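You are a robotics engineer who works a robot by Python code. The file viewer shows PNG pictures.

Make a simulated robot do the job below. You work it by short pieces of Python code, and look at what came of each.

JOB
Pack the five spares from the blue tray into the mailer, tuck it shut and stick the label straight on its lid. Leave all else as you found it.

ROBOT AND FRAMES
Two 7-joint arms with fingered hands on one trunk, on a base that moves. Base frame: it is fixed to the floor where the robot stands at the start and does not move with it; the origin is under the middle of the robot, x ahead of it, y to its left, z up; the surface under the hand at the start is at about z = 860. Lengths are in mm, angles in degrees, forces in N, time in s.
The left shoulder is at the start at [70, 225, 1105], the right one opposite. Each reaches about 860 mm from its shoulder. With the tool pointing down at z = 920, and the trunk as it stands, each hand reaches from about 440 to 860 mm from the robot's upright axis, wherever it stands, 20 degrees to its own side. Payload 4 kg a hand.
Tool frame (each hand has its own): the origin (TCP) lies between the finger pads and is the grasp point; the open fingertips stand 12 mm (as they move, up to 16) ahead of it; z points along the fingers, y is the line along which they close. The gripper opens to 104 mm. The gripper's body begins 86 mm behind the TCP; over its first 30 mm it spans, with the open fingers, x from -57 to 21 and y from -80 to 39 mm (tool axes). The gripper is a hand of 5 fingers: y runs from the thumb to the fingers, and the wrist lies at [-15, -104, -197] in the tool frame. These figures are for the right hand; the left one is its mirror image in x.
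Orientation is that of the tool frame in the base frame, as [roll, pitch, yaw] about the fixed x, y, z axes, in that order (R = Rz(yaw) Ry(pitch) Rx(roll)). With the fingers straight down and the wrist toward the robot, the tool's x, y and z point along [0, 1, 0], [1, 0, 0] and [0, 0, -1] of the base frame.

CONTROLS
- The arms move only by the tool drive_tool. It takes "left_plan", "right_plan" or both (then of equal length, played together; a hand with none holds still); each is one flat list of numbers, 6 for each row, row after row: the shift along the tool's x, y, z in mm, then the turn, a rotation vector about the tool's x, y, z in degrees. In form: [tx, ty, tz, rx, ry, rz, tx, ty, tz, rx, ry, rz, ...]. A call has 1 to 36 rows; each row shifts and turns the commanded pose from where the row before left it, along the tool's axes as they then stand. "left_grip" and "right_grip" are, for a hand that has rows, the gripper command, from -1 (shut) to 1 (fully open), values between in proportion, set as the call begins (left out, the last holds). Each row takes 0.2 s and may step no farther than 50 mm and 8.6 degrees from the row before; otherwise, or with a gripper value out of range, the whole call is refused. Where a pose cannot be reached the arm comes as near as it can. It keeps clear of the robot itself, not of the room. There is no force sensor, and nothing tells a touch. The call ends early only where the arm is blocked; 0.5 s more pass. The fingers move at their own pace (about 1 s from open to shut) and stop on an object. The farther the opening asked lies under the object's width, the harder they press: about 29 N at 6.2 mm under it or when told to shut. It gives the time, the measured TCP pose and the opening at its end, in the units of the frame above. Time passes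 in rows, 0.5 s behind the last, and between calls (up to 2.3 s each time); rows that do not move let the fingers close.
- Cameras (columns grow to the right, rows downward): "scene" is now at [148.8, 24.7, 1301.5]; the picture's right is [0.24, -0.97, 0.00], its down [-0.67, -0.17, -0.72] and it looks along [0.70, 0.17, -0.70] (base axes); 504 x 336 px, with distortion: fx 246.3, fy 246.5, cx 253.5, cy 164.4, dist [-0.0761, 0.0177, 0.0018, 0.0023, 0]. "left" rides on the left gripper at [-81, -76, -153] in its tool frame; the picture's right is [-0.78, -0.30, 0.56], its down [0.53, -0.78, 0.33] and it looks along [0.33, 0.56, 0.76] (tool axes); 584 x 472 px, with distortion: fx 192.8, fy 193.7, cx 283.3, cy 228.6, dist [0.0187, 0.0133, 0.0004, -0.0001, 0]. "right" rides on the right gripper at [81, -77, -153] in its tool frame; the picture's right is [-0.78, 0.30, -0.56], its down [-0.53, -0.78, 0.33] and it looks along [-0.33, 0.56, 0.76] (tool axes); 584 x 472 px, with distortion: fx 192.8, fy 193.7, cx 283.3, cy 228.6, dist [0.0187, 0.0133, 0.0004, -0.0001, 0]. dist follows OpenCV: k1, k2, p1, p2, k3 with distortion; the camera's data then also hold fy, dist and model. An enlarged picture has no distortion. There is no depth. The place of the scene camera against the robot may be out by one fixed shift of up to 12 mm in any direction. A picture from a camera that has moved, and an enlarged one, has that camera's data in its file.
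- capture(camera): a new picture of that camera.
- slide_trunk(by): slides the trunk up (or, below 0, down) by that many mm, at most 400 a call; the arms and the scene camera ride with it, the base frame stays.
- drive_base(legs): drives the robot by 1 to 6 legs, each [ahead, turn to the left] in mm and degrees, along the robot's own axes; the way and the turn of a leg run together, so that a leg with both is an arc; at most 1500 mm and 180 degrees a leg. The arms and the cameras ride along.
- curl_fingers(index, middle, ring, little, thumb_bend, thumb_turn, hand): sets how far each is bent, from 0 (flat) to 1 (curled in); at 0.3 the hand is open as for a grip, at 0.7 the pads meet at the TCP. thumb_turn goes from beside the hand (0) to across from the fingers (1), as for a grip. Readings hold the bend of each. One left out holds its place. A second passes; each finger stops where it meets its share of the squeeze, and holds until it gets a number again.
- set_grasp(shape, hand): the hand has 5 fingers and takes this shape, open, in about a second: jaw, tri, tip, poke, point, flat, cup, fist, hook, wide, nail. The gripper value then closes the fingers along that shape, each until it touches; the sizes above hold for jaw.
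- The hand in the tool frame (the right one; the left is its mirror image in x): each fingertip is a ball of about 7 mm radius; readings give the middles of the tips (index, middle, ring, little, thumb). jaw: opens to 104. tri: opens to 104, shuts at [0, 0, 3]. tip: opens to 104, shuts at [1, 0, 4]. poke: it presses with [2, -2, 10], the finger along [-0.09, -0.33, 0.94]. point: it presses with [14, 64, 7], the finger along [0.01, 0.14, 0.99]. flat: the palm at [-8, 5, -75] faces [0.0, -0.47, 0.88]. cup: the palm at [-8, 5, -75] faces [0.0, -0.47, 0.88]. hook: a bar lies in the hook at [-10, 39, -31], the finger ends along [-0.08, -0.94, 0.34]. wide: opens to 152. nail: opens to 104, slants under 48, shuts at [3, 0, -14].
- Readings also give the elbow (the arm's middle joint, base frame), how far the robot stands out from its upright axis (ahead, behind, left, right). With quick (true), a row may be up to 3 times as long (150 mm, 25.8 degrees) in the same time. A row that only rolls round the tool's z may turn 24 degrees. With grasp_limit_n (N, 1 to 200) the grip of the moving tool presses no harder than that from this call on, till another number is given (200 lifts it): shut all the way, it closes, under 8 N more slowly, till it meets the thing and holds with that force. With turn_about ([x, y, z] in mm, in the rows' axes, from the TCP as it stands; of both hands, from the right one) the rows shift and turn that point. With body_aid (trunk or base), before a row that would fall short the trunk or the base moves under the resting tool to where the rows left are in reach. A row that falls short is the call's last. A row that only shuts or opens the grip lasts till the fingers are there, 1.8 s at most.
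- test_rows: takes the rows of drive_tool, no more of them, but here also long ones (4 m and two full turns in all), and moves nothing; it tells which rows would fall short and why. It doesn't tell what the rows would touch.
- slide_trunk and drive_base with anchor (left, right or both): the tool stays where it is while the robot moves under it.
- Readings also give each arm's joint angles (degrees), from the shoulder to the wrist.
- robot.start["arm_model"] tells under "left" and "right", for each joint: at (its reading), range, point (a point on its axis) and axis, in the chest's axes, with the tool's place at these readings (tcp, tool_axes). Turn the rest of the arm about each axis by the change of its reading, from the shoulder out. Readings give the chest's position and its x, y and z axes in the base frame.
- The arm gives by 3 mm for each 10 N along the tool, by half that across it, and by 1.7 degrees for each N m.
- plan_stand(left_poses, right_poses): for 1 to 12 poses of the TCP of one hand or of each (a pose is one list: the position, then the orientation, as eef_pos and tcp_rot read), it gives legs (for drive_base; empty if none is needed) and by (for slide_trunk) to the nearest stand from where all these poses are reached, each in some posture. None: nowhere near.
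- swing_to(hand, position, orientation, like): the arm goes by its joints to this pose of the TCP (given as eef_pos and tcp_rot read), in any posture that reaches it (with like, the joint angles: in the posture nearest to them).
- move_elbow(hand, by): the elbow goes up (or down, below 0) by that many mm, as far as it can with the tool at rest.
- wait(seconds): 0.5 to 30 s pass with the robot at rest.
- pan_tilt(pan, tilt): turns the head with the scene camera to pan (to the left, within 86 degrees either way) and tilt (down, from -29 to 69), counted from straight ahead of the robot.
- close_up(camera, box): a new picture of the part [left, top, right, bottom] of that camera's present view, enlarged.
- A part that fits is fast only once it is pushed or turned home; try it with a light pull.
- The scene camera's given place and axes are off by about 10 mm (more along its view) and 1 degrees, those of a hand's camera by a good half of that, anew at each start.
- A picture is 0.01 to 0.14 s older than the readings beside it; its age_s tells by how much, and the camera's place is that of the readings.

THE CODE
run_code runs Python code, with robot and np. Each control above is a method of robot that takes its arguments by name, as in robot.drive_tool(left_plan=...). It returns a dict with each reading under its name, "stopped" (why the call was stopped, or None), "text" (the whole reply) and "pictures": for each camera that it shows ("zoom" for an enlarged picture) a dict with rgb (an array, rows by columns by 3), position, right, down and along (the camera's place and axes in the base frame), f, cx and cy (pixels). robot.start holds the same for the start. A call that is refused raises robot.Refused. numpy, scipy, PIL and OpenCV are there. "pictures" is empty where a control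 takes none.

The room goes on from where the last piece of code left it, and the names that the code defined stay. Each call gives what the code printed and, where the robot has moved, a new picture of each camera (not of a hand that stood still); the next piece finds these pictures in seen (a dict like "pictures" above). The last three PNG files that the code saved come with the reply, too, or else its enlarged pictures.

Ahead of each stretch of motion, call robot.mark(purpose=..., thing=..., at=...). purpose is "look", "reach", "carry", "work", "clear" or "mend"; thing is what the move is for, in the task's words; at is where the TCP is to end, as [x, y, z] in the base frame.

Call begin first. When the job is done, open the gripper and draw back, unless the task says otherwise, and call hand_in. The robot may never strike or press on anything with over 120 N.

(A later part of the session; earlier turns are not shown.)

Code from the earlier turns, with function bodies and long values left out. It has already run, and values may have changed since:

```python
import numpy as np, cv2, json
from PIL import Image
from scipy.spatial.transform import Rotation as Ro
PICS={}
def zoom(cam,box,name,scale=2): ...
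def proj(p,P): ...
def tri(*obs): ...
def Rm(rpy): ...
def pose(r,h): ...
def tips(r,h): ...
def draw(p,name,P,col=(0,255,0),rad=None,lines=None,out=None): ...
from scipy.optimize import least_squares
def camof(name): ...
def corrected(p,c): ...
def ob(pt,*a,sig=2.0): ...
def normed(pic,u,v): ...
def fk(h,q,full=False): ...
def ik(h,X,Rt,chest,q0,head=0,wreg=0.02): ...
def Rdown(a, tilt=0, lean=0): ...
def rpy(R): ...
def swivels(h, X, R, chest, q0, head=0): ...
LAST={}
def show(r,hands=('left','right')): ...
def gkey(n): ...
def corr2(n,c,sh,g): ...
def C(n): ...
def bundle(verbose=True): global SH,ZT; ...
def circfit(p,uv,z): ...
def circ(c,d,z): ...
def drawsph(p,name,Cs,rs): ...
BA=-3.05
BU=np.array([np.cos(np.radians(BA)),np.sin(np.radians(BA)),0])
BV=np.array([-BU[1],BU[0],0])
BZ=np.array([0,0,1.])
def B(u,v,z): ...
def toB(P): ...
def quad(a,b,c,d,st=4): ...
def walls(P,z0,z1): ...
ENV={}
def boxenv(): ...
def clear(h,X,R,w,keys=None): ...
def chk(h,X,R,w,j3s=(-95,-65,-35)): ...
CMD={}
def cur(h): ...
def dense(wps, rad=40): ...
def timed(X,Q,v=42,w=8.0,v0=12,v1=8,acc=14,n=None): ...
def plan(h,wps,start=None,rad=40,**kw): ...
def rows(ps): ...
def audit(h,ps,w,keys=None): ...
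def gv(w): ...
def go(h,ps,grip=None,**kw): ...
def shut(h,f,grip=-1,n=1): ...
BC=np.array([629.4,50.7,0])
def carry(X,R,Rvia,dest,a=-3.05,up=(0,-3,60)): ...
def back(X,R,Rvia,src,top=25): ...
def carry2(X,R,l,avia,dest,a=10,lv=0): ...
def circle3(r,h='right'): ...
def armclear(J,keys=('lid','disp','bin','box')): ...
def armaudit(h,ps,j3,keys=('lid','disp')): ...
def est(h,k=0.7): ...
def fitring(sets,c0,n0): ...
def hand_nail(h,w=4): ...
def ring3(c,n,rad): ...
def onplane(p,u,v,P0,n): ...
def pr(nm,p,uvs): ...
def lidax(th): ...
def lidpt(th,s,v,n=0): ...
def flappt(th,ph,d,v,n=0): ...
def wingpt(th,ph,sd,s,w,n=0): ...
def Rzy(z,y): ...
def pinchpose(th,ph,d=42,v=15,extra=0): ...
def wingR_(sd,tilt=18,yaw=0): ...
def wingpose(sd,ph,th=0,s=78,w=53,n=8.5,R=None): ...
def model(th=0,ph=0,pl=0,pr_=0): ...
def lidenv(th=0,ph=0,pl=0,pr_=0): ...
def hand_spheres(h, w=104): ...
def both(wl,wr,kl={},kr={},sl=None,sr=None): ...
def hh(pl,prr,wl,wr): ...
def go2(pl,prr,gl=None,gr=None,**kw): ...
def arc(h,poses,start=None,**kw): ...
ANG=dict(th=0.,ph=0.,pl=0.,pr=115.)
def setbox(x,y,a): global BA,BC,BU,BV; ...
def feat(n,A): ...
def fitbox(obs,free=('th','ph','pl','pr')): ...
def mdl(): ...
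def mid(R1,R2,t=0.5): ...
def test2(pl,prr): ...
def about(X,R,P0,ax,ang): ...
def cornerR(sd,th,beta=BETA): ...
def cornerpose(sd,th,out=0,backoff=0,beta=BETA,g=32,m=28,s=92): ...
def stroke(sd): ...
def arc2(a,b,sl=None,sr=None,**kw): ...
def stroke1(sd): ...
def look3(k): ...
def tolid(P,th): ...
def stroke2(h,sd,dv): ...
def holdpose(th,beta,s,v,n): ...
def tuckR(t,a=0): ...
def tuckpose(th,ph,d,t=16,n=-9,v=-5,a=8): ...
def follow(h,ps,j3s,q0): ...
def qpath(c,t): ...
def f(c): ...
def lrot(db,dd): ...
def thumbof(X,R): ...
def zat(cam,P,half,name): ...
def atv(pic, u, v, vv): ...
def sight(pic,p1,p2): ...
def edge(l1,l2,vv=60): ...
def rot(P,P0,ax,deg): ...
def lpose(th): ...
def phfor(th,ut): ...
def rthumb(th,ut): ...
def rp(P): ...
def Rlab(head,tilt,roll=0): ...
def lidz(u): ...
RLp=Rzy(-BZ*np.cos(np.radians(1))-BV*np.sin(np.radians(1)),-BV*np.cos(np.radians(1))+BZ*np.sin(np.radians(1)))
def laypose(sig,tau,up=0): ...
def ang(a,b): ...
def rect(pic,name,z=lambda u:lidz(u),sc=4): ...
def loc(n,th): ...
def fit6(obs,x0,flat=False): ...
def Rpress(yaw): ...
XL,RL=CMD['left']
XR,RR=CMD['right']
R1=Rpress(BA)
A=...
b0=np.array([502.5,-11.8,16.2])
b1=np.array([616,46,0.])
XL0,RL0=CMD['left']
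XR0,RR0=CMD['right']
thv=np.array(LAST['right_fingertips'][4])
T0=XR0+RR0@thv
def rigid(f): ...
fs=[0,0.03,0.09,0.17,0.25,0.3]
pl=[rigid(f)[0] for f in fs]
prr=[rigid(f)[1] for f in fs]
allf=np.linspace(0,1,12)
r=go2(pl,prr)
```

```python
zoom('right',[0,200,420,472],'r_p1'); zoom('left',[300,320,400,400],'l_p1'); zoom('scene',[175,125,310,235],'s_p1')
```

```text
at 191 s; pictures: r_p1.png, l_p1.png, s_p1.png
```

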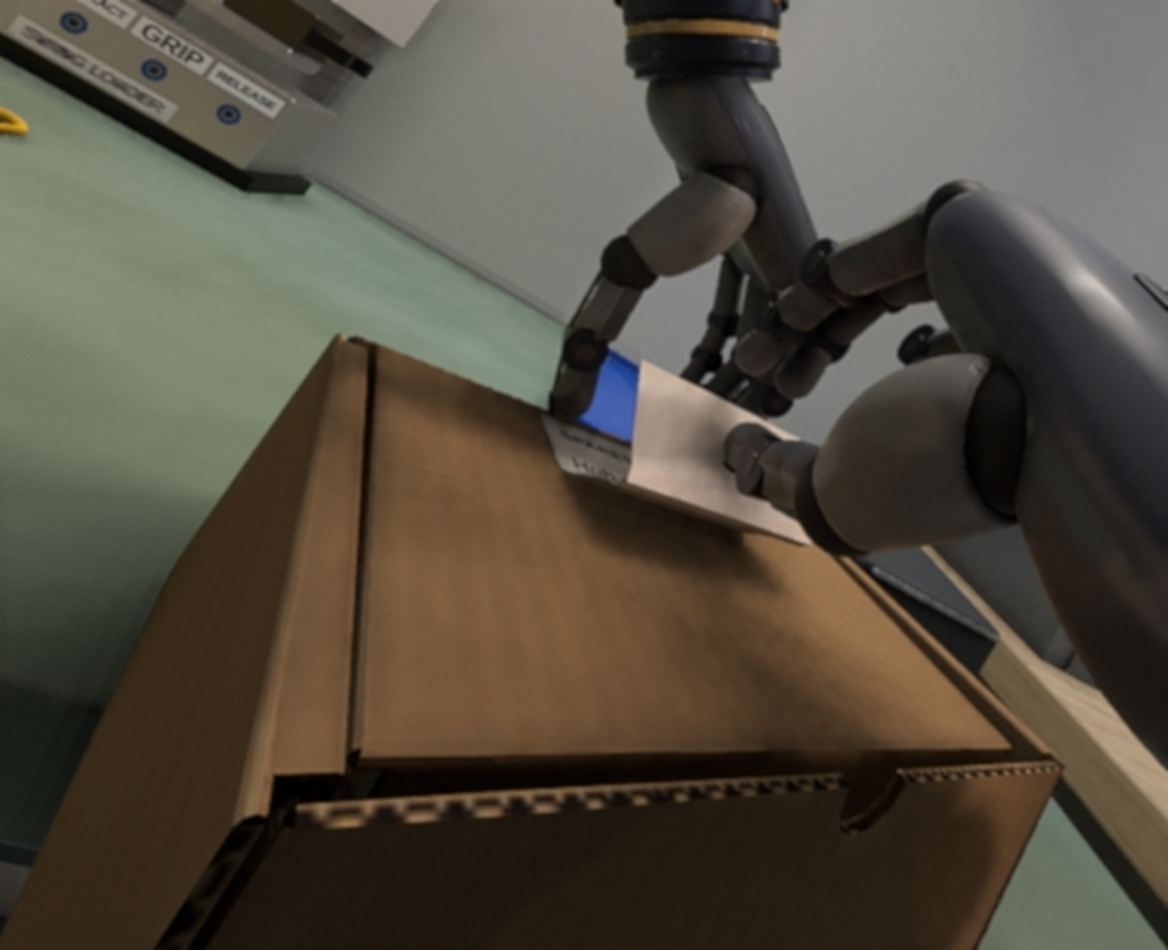

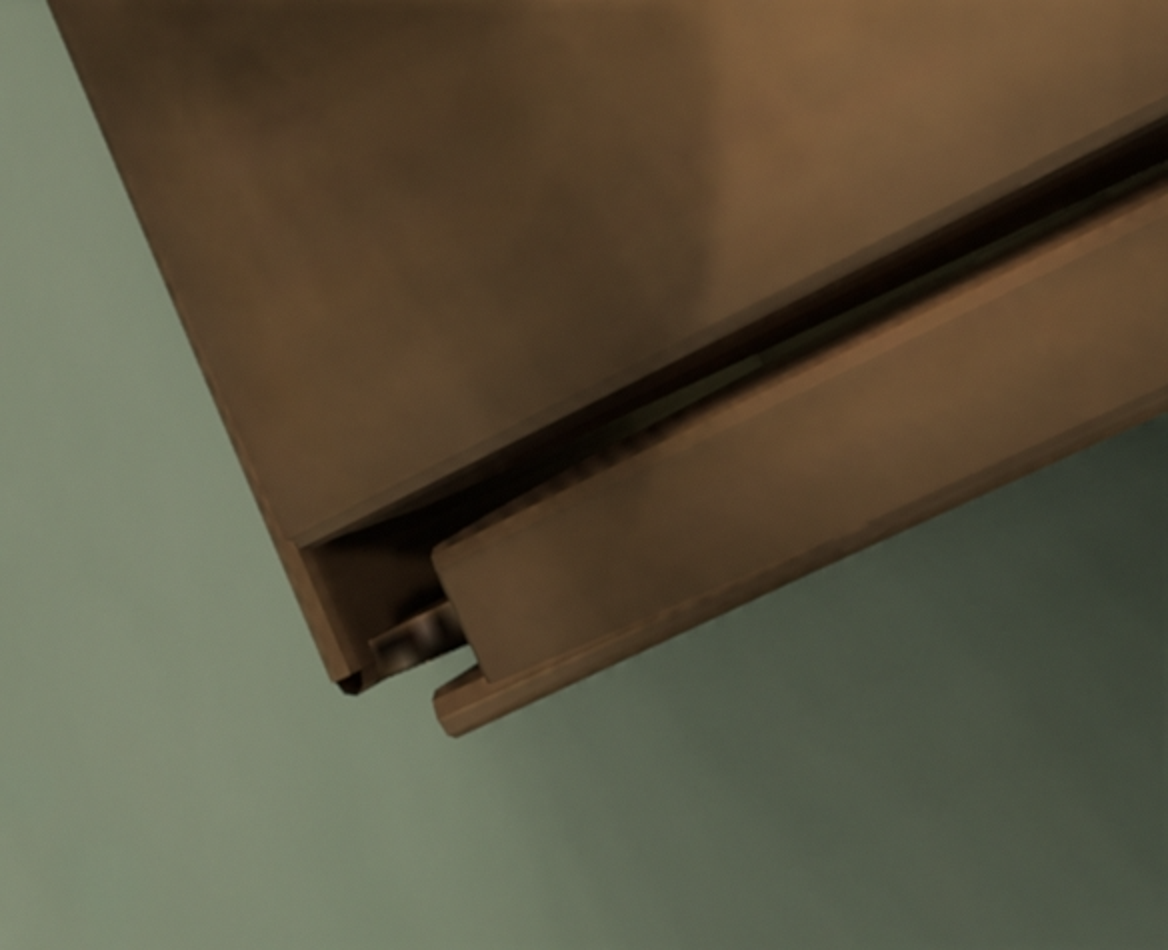

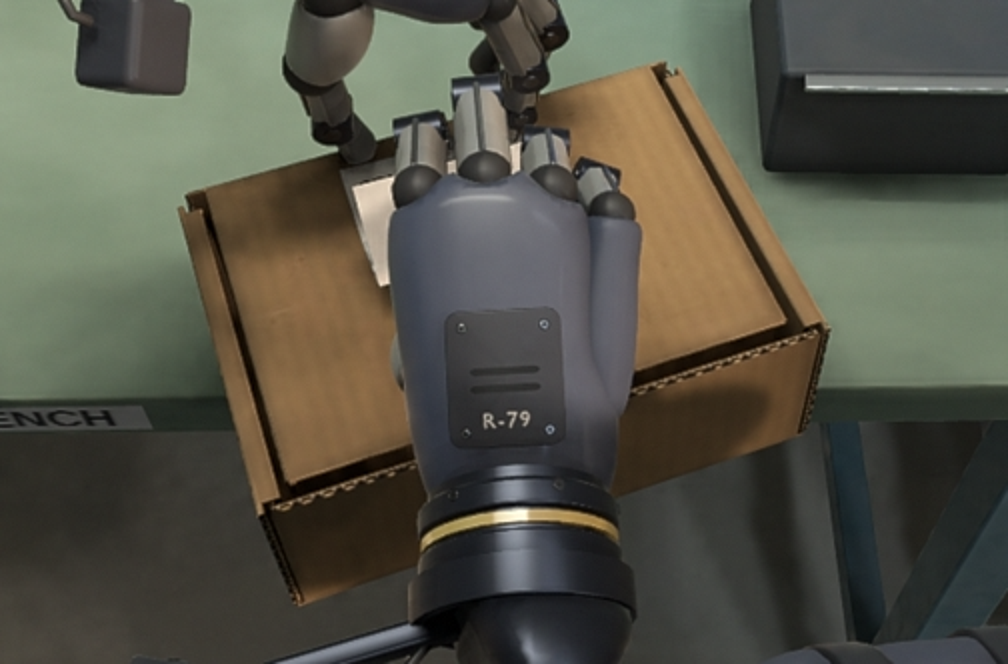

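```python
zoom('right',[185,235,325,345],'r_p2'); zoom('left',[270,165,390,305],'l_p2'); zoom('left',[380,130,584,400],'l_p3')
```

```text
at 191 s; pictures: r_p2.png, l_p2.png, l_p3.png
```

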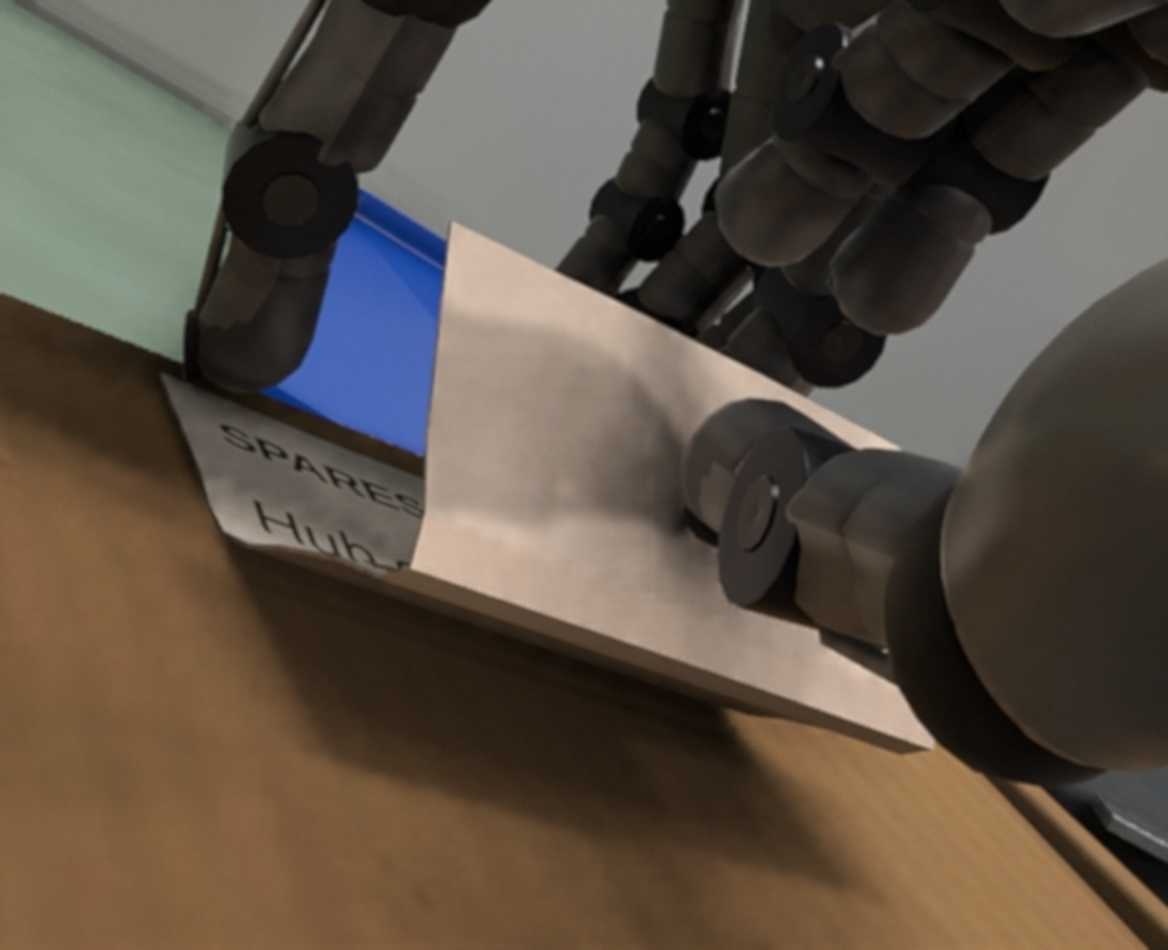

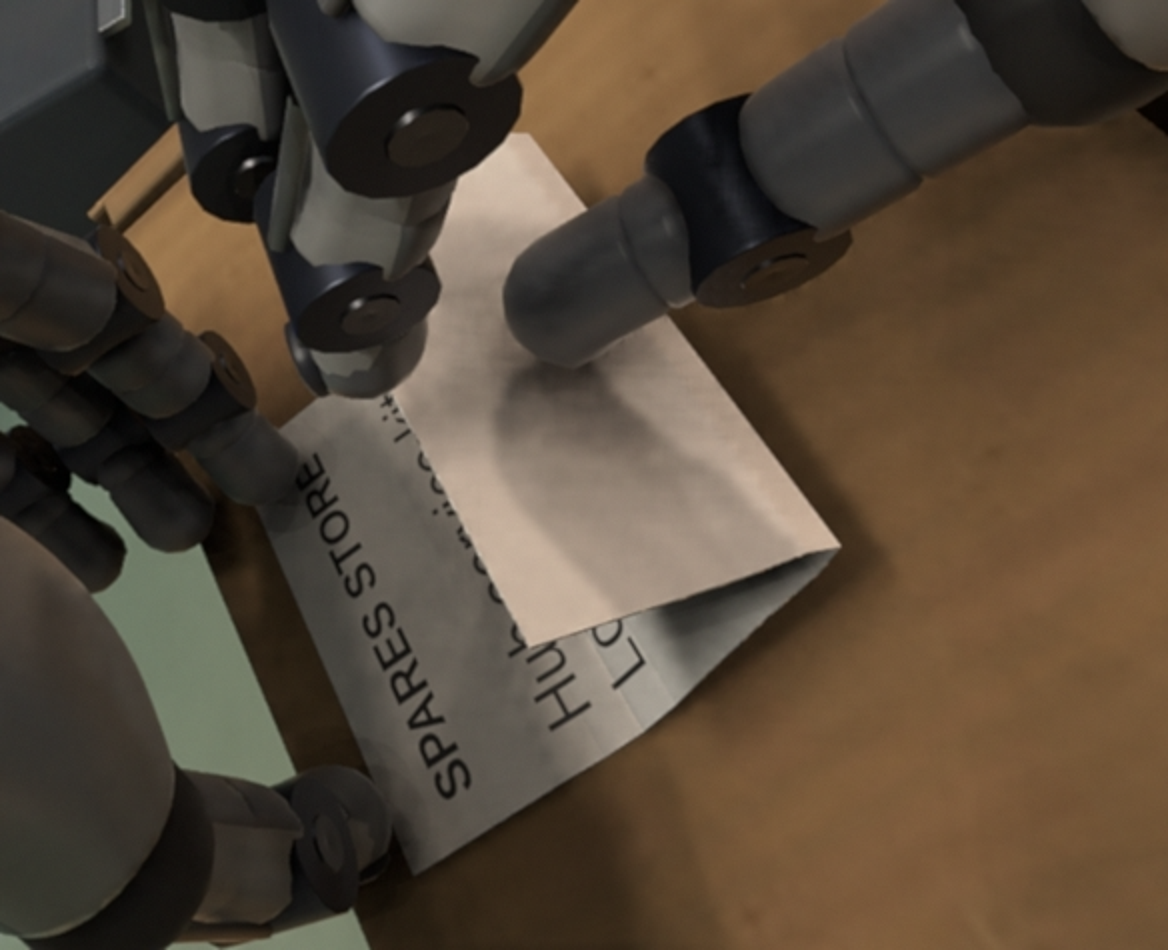

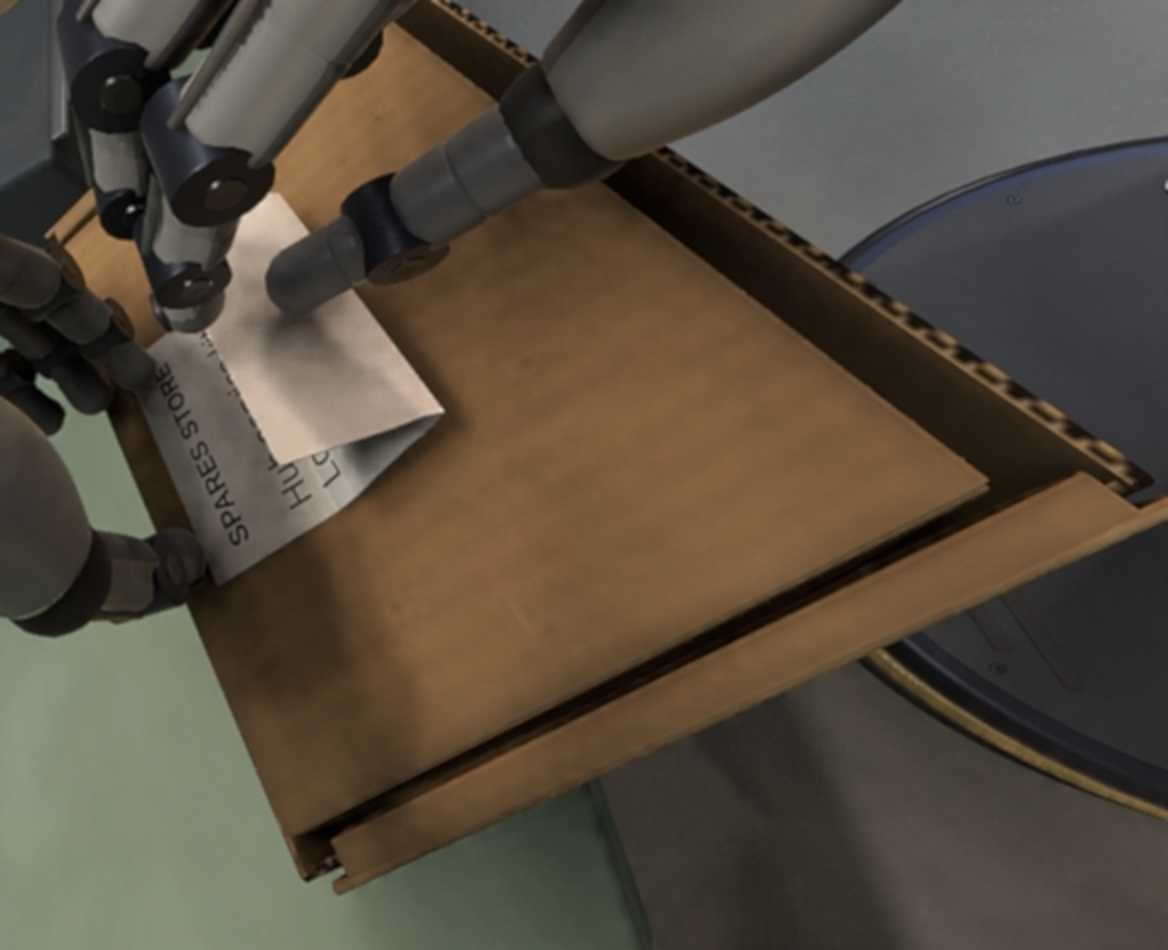

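```python
obs=[('s_p1','BtL',177,210),('s_p1','BtR',679,69),('s_p1','FtL',259,516),('s_p1','FtR',831,326),('s_p1','FbL',298,605),('s_p1','FbR',803,433),
('r_p1','BtL',336,336),('r_p1','FtL',235,822),('r_p1','FtR',1061,763),('r_p1','notchL',843,778),('r_p1','notchR',899,772),('l_p1','BtL',452,737)]
x6=fit6(obs,np.array([502,-12,861,0,0,16,92.]))
setbox(x6[0],x6[1],x6[5])
L2,R2=C('l_p2'),C('r_p2'); Q={}
for n,o in dict(BL=[(L2,531,647),(R2,451,221)],H1L=[(L2,841,546),(R2,411,569)],H1R=[(L2,527,133),(R2,934,746)],H2L=[(L2,650,730),(R2,228,537)],TL=[(L2,415,875),(R2,161,374)]).items():
    P,e=tri(*o); Q[n]=P; print(n,toB(P),e)
P,e=tri((L2,556,308),(R2,752,467)); print('thumb by pictures',toB(P),e,' by readings',toB(tips(LAST,'right')[4]))
ev=(Q['H1L']-Q['H1R']);ev/=np.linalg.norm(ev); es=Q['BL']-Q['H1L']; es-=ev*(es@ev); es/=np.linalg.norm(es); c=(Q['H1L']+Q['H1R'])/2
print('thumb on tab: along',(P-c)@es,'across',(P-c)@ev,'normal',(P-c)@np.cross(es,ev))
print('left tips',[toB(t) for t in tips(LAST,'left')])
for n,o in dict(lidFL=[(C('s_p1'),289,485),(C('r_p1'),360,752),(C('l_p3'),988,484)],lidFR=[(C('s_p1'),786,323),(C('r_p1'),1009,748)]).items():
    P,e=tri(*o); print(n,toB(P),e)
```

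```text
pos [503.4 -10.4 863.7] rpy [-0.1  4.2 16.4] th 92.0 res [0.5 1.3 1.7 1.6 1.3 0.7 2.2 1.9 1.1 1.1 1.6 2.9]
BL [ 28.3  45.4 984.8] [1.9, 1.9]
H1L [ -1.3  46.  961.7] [1.9, 1.9]
H1R [ -2.8 -28.7 962.2] [1.7, 1.7]
H2L [ 30.7  45.4 944.4] [1.7, 1.7]
TL [ 68.7  44.3 943.5] [1.9, 1.9]
thumb by pictures [  6.7  10.6 980.3] [1.6, 1.6]  by readings [  5.3   8.3 978.7]
thumb on tab: along 18.172760738317905 across 2.017685668166998 normal 9.115006176785146
left tips [array([ 62.2, -23.5, 949.9]), array([ 79.9, -25.5, 950.1]), array([ 95.5, -28. , 953.6]), array([111. , -31.3, 966. ]), array([ 75.9,  33.9, 949.6])]
lidFL [-58.6  97.3 945.3] [1.0, 2.3, 1.8]
lidFR [-57.1 -97.5 942.4] [1.1, 1.1]
at 191 s; pictures: none, as the robot has not moved
```

```python
XL,RL=CMD['left']; XR,RR=CMD['right']
ds=[0,2,6,10,13.5,15.5]
pl=[(XL-BU*d,RL) for d in ds]; prr=[(XR-BU*d*1.2,RR) for d in ds]
robot.mark(purpose='mend',thing='mailer: let it settle flat',at=[float(x) for x in pl[-1][0]])
r=go2(pl,prr); print([toB(t) for t in tips(r,'left')],toB(tips(r,'right')[4]))
zoom('scene',[175,125,310,235],'s_q1'); zoom('right',[0,200,420,472],'r_q1'); zoom('left',[250,120,584,410],'l_q1')
```

```text
t 192.8 stopped None
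left [559.8, 9.6, 953.3] [179.4, -0.7, 11.0] w 44.1 q [41.3, 19.9, -42.4, 100.6, 62.0, -82.3, -26.7] elb [355.0, 323.2, 1027.2]
right [493.5, -4.3, 994.5] [122.0, -0.1, 89.9] w 12.6 q [29.4, 21.5, -90.7, 122.0, -66.4, -95.1, 80.8] elb [293.6, -330.0, 979.6]
   err L [ 2.1 -0.3  4.8] R [-0.7  0.9  1.5]
[array([ 50.3, -25.4, 949.6]), array([ 68.2, -26.4, 950.2]), array([ 83.7, -29. , 953.8]), array([ 99.1, -32.6, 966.4]), array([ 62.1,  33.6, 949.4])] [-13.3  10.  979.1]
at 193 s; pictures: scene, right, left, s_q1.png, r_q1.png, l_q1.png
```

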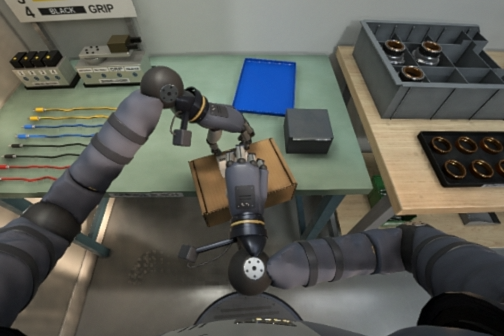

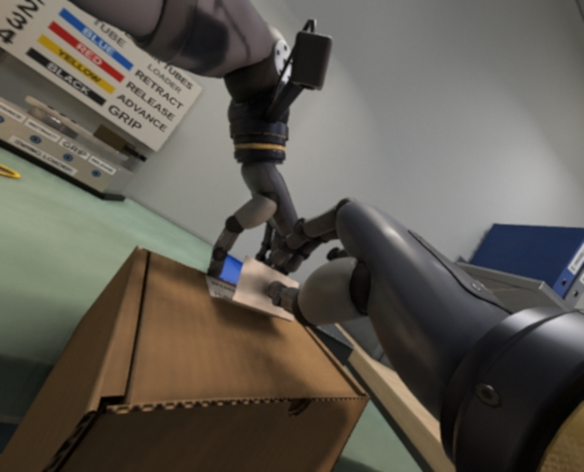

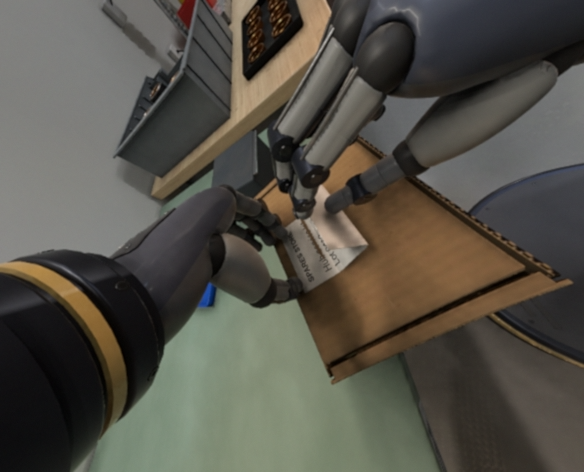

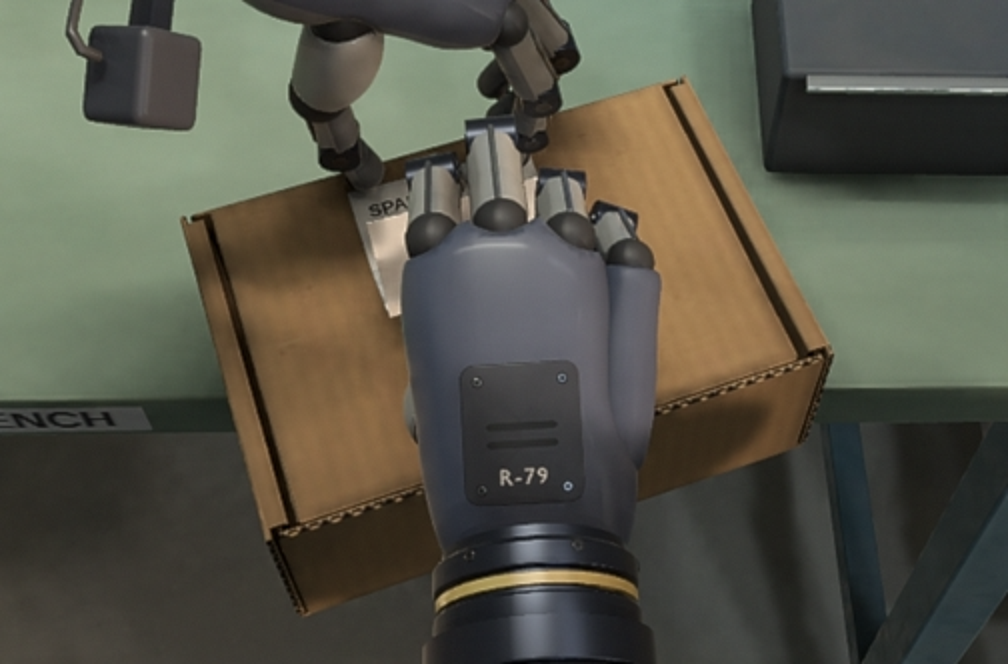

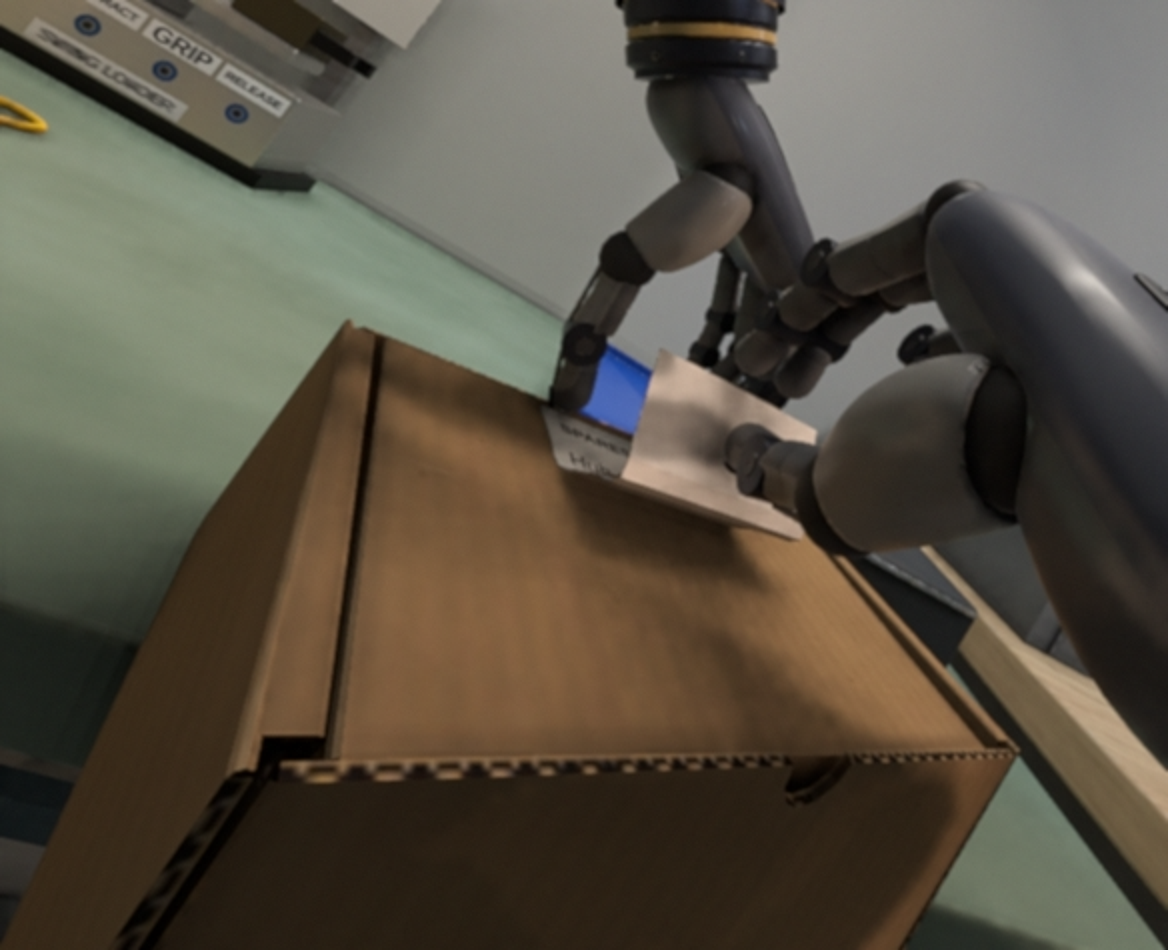

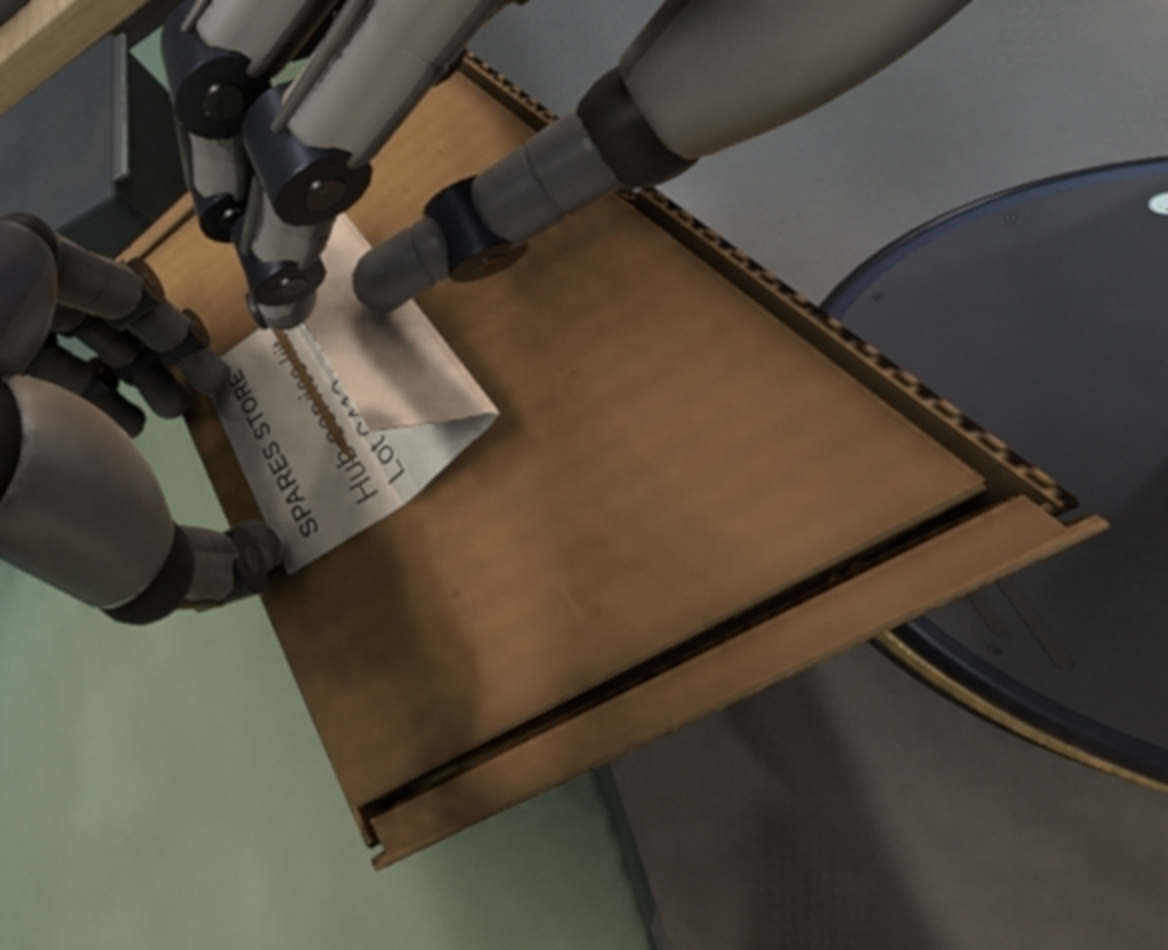

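```python
obs=[('s_q1','BtL',180,218),('s_q1','BtR',684,78),('s_q1','FtL',264,541),('s_q1','FtR',834,350),('s_q1','FbL',303,617),('s_q1','FbR',803,445),
('r_q1','BtL',347,321),('r_q1','FtL',230,775),('r_q1','FtR',1020,750),('r_q1','notchL',788,762),('r_q1','notchR',849,757),('l_q1','BtL',376,869),('l_q1','FtL',1110,527)]
x6=fit6(obs,np.array([502,-12,861,0,0,16,92.])); setbox(x6[0],x6[1],x6[5]); lidenv(92,88,90,90)
L2,R2=C('l_q1'),C('r_q1'); Q={}
for n,o in dict(BL=[(L2,371,429),(R2,661,349)],H1L=[(L2,499,414),(R2,619,478)],H1R=[(L2,343,213),(R2,802,538)],H2L=[(L2,404,503),(R2,558,467)],TL=[(L2,289,577),(R2,541,404)]).items():
    P,e=tri(*o); Q[n]=P; print(n,toB(P),e)
P,e=tri((L2,382,282),(R2,750,447)); print('thumb by pictures',toB(P),e,' by readings',toB(tips(LAST,'right')[4]))
ev=(Q['H1L']-Q['H1R']);ev/=np.linalg.norm(ev); es=Q['BL']-Q['H1L']; es-=ev*(es@ev); es/=np.linalg.norm(es); c=(Q['H1L']+Q['H1R'])/2
print('thumb on tab: along',(P-c)@es,'across',(P-c)@ev,'normal',(P-c)@np.cross(es,ev))
rect('l_q1','rect_l')
# thumb outline from the left camera, in the right tool's y-z plane
X,R=cur('right')
for uv in ((385,310),(420,295),(470,282),(525,245),(620,188),(660,185),(697,160),(760,132),(850,88),(920,38),(970,0)):
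    print(np.round(R.T@(onplane(L2,*uv,X,R[:,0])-X)))
```

```text
pos [502.4 -10.2 860.5] rpy [-0.2  0.3 16.4] th 92.0 res [0.9 1.4 0.5 0.9 1.9 0.1 1.9 2.1 1.  1.1 1.  2.4 2.2]
BL [  8.2  45.9 990.7] [1.8, 1.8]
H1L [-12.   46.3 958.9] [2.0, 2.0]
H1R [-13.5 -29.  960.2] [1.5, 1.5]
H2L [ 20.8  45.2 941.4] [1.9, 1.9]
TL [ 58.3  45.2 944. ] [1.6, 1.6]
thumb by pictures [-10.7  12.2 980.3] [1.3, 1.3]  by readings [-12.5   9.6 979.1]
thumb on tab: along 18.56431983070231 across 3.2177567204463493 normal 9.496100300144988
[  0. -24.  15.]
[  0. -30.   7.]
[  0. -39.  -0.]
[  0. -42. -15.]
[  0. -49. -35.]
[  0. -57. -39.]
[ -0. -58. -46.]
[  0. -64. -55.]
[  0. -71. -67.]
[  0. -71. -78.]
[ -0. -70. -85.]
at 193 s; pictures: rect_l.png
```

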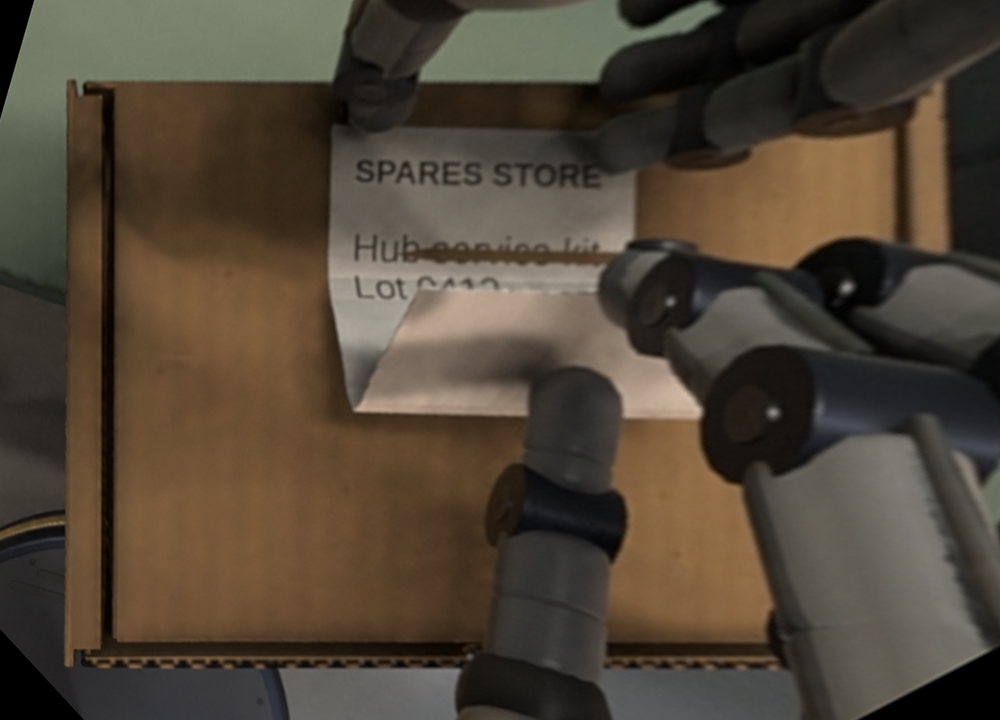

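```python
X,R=cur('right')
pts=[('r_q1',p) for p in ((813,475),(822,435),(850,397),(890,370),(940,355),(818,505),(838,538),(870,550),(920,545),(970,535))]+[('l_q1',p) for p in ((622,66),(640,30),(665,0),(697,158),(760,132),(850,88),(920,38),(970,0))]
rays=[]
for pic,(u,v) in pts:
    q=C(pic); P=onplane(q,u,v,q['position']+q['along']*100,q['along']); d=P-q['position']; rays.append((R.T@(q['position']-X),R.T@d/np.linalg.norm(d)))
def ell(x):
    c=np.array(x[:3]); Re=Ro.from_euler('x',x[3],degrees=True).as_matrix(); return c,np.diag([1/x[5],1/x[6],1/x[4]])@Re.T
def f(x):
    c,M=ell(x); out=[]
    for o,d in rays:
        a=M@(o-c); b=M@d; t=-(a@b)/(b@b); out.append((np.linalg.norm(a+t*b)-1)*x[5])
    return np.r_[out,0.3*x[0],0.3*(x[5]-x[6])]
s=least_squares(f,[0,-38,-68,-20,28,14,14]); print(np.round(s.x,1),np.round(s.fun,1))
c,M=ell(s.x); Mi=np.linalg.inv(M)
for a in range(0,100,15):
    n=np.array([0,-np.cos(np.radians(a)),np.sin(np.radians(a))]); w=Mi.T@n; print(a,np.round(c+Mi@w/np.linalg.norm(w),1))
print('joint ball',R.T@(tri((C('l_q1'),634,128),(C('r_q1'),838,500))[0]-X),'disc',R.T@(tri((C('l_q1'),490,262),(C('r_q1'),750,465))[0]-X), LAST['right_fingertips'][4])
```

```text
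[  9.9 -25.1 -79.3   8.1  36.1  12.   17.6] [-0.2  0.4  1.   0.8 -0.5  0.1  1.1  1.  -0.3 -0.9 -0.2 -0.  -0.5 -1.4
 -1.2  0.1  0.3  0.6  3.  -1.7]
0 [  9.9 -43.3 -71.7]
15 [  9.9 -41.6 -57.7]
30 [  9.9 -38.7 -50.3]
45 [  9.9 -35.9 -46.6]
60 [  9.9 -33.5 -44.7]
75 [  9.9 -31.2 -43.8]
90 [  9.9 -29.  -43.5]
joint ball [  4.5 -32.8 -47.9] disc [ 11.  -25.5 -16.3] [-0.3, -16.1, 3.3]
at 193 s; pictures: none, as the robot has not moved
```

```python
Xo=np.array([578.3,-196.2,940.5]); Rq=Ro.from_euler('xyz',[89.7,-0.2,85.8],degrees=True).as_matrix()
for uv in ((650,565),(690,578),(825,600),(880,562),(990,550),(1045,560),(1090,528),(1120,527),(1168,505),(1035,420),(1168,300),(824,545),(1040,490)):
    print(uv,np.round(Rq.T@(onplane(C('l_j1'),*uv,Xo+Rq[:,0]*3,Rq[:,0])-Xo)))
print([k for k in PICS.keys()][-60:])
```

```text
(650, 565) [  3. -21.  10.]
(690, 578) [  3. -26.   5.]
(825, 600) [  3. -39. -13.]
(880, 562) [  3. -37. -24.]
(990, 550) [  3. -42. -41.]
(1045, 560) [  3. -48. -48.]
(1090, 528) [  3. -46. -56.]
(1120, 527) [  3. -48. -60.]
(1168, 505) [  3. -47. -69.]
(1035, 420) [  3. -25. -55.]
(1168, 300) [  3. -15. -81.]
(824, 545) [  3. -30. -17.]
(1040, 490) [  3. -36. -52.]
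['r_e0', 'l_e1', 'r_e1', 'r_e2', 'l_e2', 'l_f1', 'r_f1', 's_f1', 'l_g1', 's_h1', 'l_h1', 'r_h1', 'l_h2', 'l_h3', 'r_h2', 's_i1', 'l_i1', 'r_i1', 'l_j1', 'r_j1', 's_j1', 'l_j2', 'r_j2', 's_j2', 'l_j3', 'r_j3', 's_j3', 's_k1', 'l_k1', 'r_k1', 's_k2', 'l_k2', 'r_k2', 's_k3', 'l_k3', 's_k4', 'l_k4', 's_k5', 'l_m0', 'r_m0', 'l_m1', 'r_m1', 's_m1', 's_n1', 'r_n1', 'r_n2', 'l_n1', 'l_n2', 'l_n3', 's_o1', 'r_o1', 'l_o1', 's_o2', 'l_o2', 'l_p1', 'l_p2', 'l_p3', 's_q1', 'r_q1', 'l_q1']
at 193 s; pictures: none, as the robot has not moved
```

```python
XL,RL=CMD['left']; XR,RR=est('right')
lt=np.array([42,14,-12.])
def pushpose(head,tilt,v,z,gap): 
    R=Rlab(head,tilt); return B(-73.5-7-gap,v,z)-R@lt,R
for head,tilt,v,z in ((-55,25,55,900),(-55,15,55,895),(-65,20,55,895),(-45,20,55,895),(-45,30,60,895)):
    Xp,Rp=pushpose(head,tilt,v,z,6)
    wp=[(XL+BZ*32+BV*10,RL),(B(20,135,995),mid(RL,Rp,0.3)),(B(-75,185,935),mid(RL,Rp,0.8)),(Xp-Rp[:,2]*55-BU*12,Rp),(Xp,Rp)]
    pl=plan('left',wp,start=(XL,RL),rad=35)
    print(head,tilt,np.round(Xp),hh(pl,[(XR,RR)]*len(pl),20,13)); audit('left',pl[2:],20,('box','lid'))
```

```text
-55 25 [372. -10. 882.] [37, 36, 24, 34, 64, 88, 99, 81, 65, 44, 19, 12, 19, 35, 45]
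12 rows {'box': (6, 'row', 12, 'sph', 26), 'lid': (17, 'row', 12, 'sph', 28)}
   every row is in reach
-55 15 [374. -12. 878.] [37, 36, 25, 33, 64, 87, 98, 90, 74, 62, 44, 26, 31, 42, 52, 59]
13 rows {'box': (7, 'row', 13, 'sph', 26), 'lid': (20, 'row', 13, 'sph', 28)}
   every row is in reach
-65 20 [369.  -5. 878.] [37, 36, 24, 34, 65, 90, 101, 85, 70, 54, 31, 25, 33, 43, 51]
12 rows {'box': (6, 'row', 12, 'sph', 26), 'lid': (13, 'row', 12, 'sph', 28)}
   every row is in reach
-45 20 [379. -16. 878.] [37, 36, 25, 33, 63, 86, 96, 86, 70, 56, 33, 18, 23, 34, 47, 55]
13 rows {'box': (7, 'row', 13, 'sph', 26), 'lid': (24, 'row', 13, 'sph', 28)}
   every row is in reach
-45 30 [375.  -9. 877.] [37, 36, 24, 34, 64, 87, 97, 78, 61, 36, 12, 4, 16, 35, 46]
12 rows {'box': (6, 'row', 12, 'sph', 26), 'lid': (20, 'row', 12, 'sph', 28)}
   every row is in reach
at 193 s; pictures: scene
```

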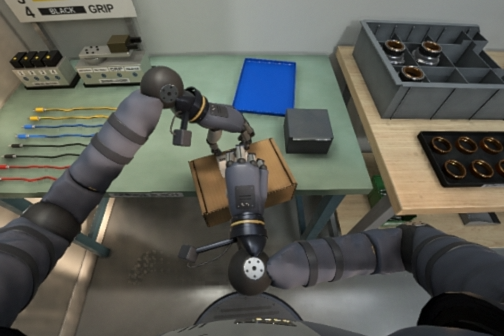

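```python
def edge_x(y): return 496.6+0.0505*y
def benchclear(h,ps,w):
    c,rr=hand_spheres(h,w); m=(1e9,)
    for i,(X,R) in enumerate(ps):
        Cw=X+c@R.T; dx=np.maximum(edge_x(Cw[:,1])-Cw[:,0],0); dz=np.maximum(Cw[:,2]-861,0); d=np.hypot(dx,dz)-rr
        m=min(m,(round(float(d.min())),i,int(d.argmin())))
    return m
Xp,Rp=pushpose(-55,15,52,903,7)
wp=[(XL+BZ*32+BV*12,RL),(B(20,135,995),mid(RL,Rp,0.3)),(B(-78,190,928),mid(RL,Rp,0.82)),(Xp-Rp[:,2]*60-BU*8-BZ*18,Rp),(Xp,Rp)]
PL=plan('left',wp,start=(XL,RL),rad=35)
print(np.round(Xp),hh(PL,[(XR,RR)]*len(PL),20,13)); audit('left',PL[2:],20,('box','lid')); print('bench',benchclear('left',PL,30))
print([np.round(toB(p[0])) for p in PL])
b0=np.array([BC[0],BC[1],BA]); b1=np.array([604,42,2.]); C0=Xp+Rp@lt+BU*7; T0=XR+RR@thv
def rigid(f,P):
    b=b0+(b1-b0)*f; return np.r_[b[:2],0]+Ro.from_euler('z',b[2]-b0[2],degrees=True).apply(P-np.r_[b0[:2],0])
fs=np.linspace(0,1,10); a=[(rigid(f,C0)-Rp@lt,Rp) for f in fs]; b=[(rigid(f,T0)-RR@thv,RR) for f in fs]
print(hh(a,b,20,13),benchclear('left',a,20),robot.test_rows(left_plan=rows(PL+a))['text'][:200])
for q,e in swivels('left',Xp,Rp,np.array(LAST['chest position']),LAST['left_joint angles']): print(np.round(q),np.round(e))
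```

```text
[374. -16. 886.] [37, 36, 25, 35, 66, 89, 100, 88, 74, 65, 50, 33, 39, 46, 48, 50]
13 rows {'box': (7, 'row', 13, 'sph', 26), 'lid': (20, 'row', 13, 'sph', 28)}
   every row is in reach
bench (77, 0, 16)
[array([ 59.,   4., 948.]), array([ 59.,  10., 966.]), array([ 52.,  35., 982.]), array([ 40.,  74., 988.]), array([ 27., 112., 992.]), array([ 11., 137., 987.]), array([ -8., 151., 976.]), array([-27., 161., 963.]), array([-46., 172., 950.]), array([-66., 180., 936.]), array([-91., 170., 920.]), array([-114.,  139.,  906.]), array([-136.,  107.,  893.]), array([-142.,   70.,  885.]), array([-131.,   44.,  886.]), array([-125.,   31.,  886.])]
[52, 52, 51, 51, 50, 50, 50, 50, 50, 49] (5, 9, 16) every row is in reach
left fingertips at the last pose, as now bent (base frame): [[493.0, 47.0, 912.0], [508.0, 58.0, 912.0], [519.0, 70.0, 914.0], [525.0, 87.0, 919.0], [489.0, 64.0, 855.0]]
[  32.   40. -110.  101.   61.   66.  -35.] [ 271.  421. 1022.]
[ 20.  41. -95. 101.  51.  59. -29.] [ 227.  428. 1007.]
[  9.  41. -80. 101.  40.  52. -22.] [182. 427. 994.]
[ -2.  38. -65. 101.  26.  47. -11.] [136. 416. 982.]
[-12.  33. -50. 101.   8.  44.   3.] [ 88. 392. 971.]
[ -29.   11.  -20.  101.  141.  -52. -140.] [ -2. 283. 958.]
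[ -32.   -5.   -5.  101.  120.  -65. -127.] [-21. 194. 964.]
[ -32.  -22.   10.  101.  105.  -82. -120.] [ -7. 106. 979.]
at 193 s; pictures: scene
```

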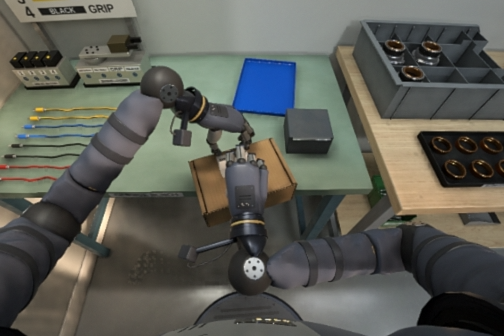

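```python
robot.mark(purpose='mend',thing='mailer: slide it back onto the bench',at=[float(x) for x in Xp])
r=go('left',[(XL,RL),(XL+BZ*3,RL),(XL+BZ*7,RL),(XL+BZ*12,RL)])
zoom('scene',[175,125,310,235],'s_q2'); zoom('right',[0,200,420,472],'r_q2')
d=np.abs(np.asarray(PICS['s_q2']['rgb']).astype(float)-np.asarray(PICS['s_q1']['rgb'])).mean(2); Image.fromarray(np.clip(d*4,0,255).astype(np.uint8)).save('diff.png')
```

```text
t 193.9 stopped None
left [556.3, 8.8, 959.2] [179.1, -0.2, 11.1] w 44.2 q [41.5, 19.9, -42.1, 101.4, 62.5, -82.9, -25.8] elb [355.4, 326.1, 1024.7]
   tips [[-6.2, 29.1, 4.1], [11.1, 28.7, 3.5], [26.9, 29.9, 0.1], [42.7, 32.1, -12.2], [-0.6, -30.5, 3.6]]  err [-1.4 -1.1 -1.3]
at 194 s; pictures: scene, left, s_q2.png, r_q2.png, diff.png
```

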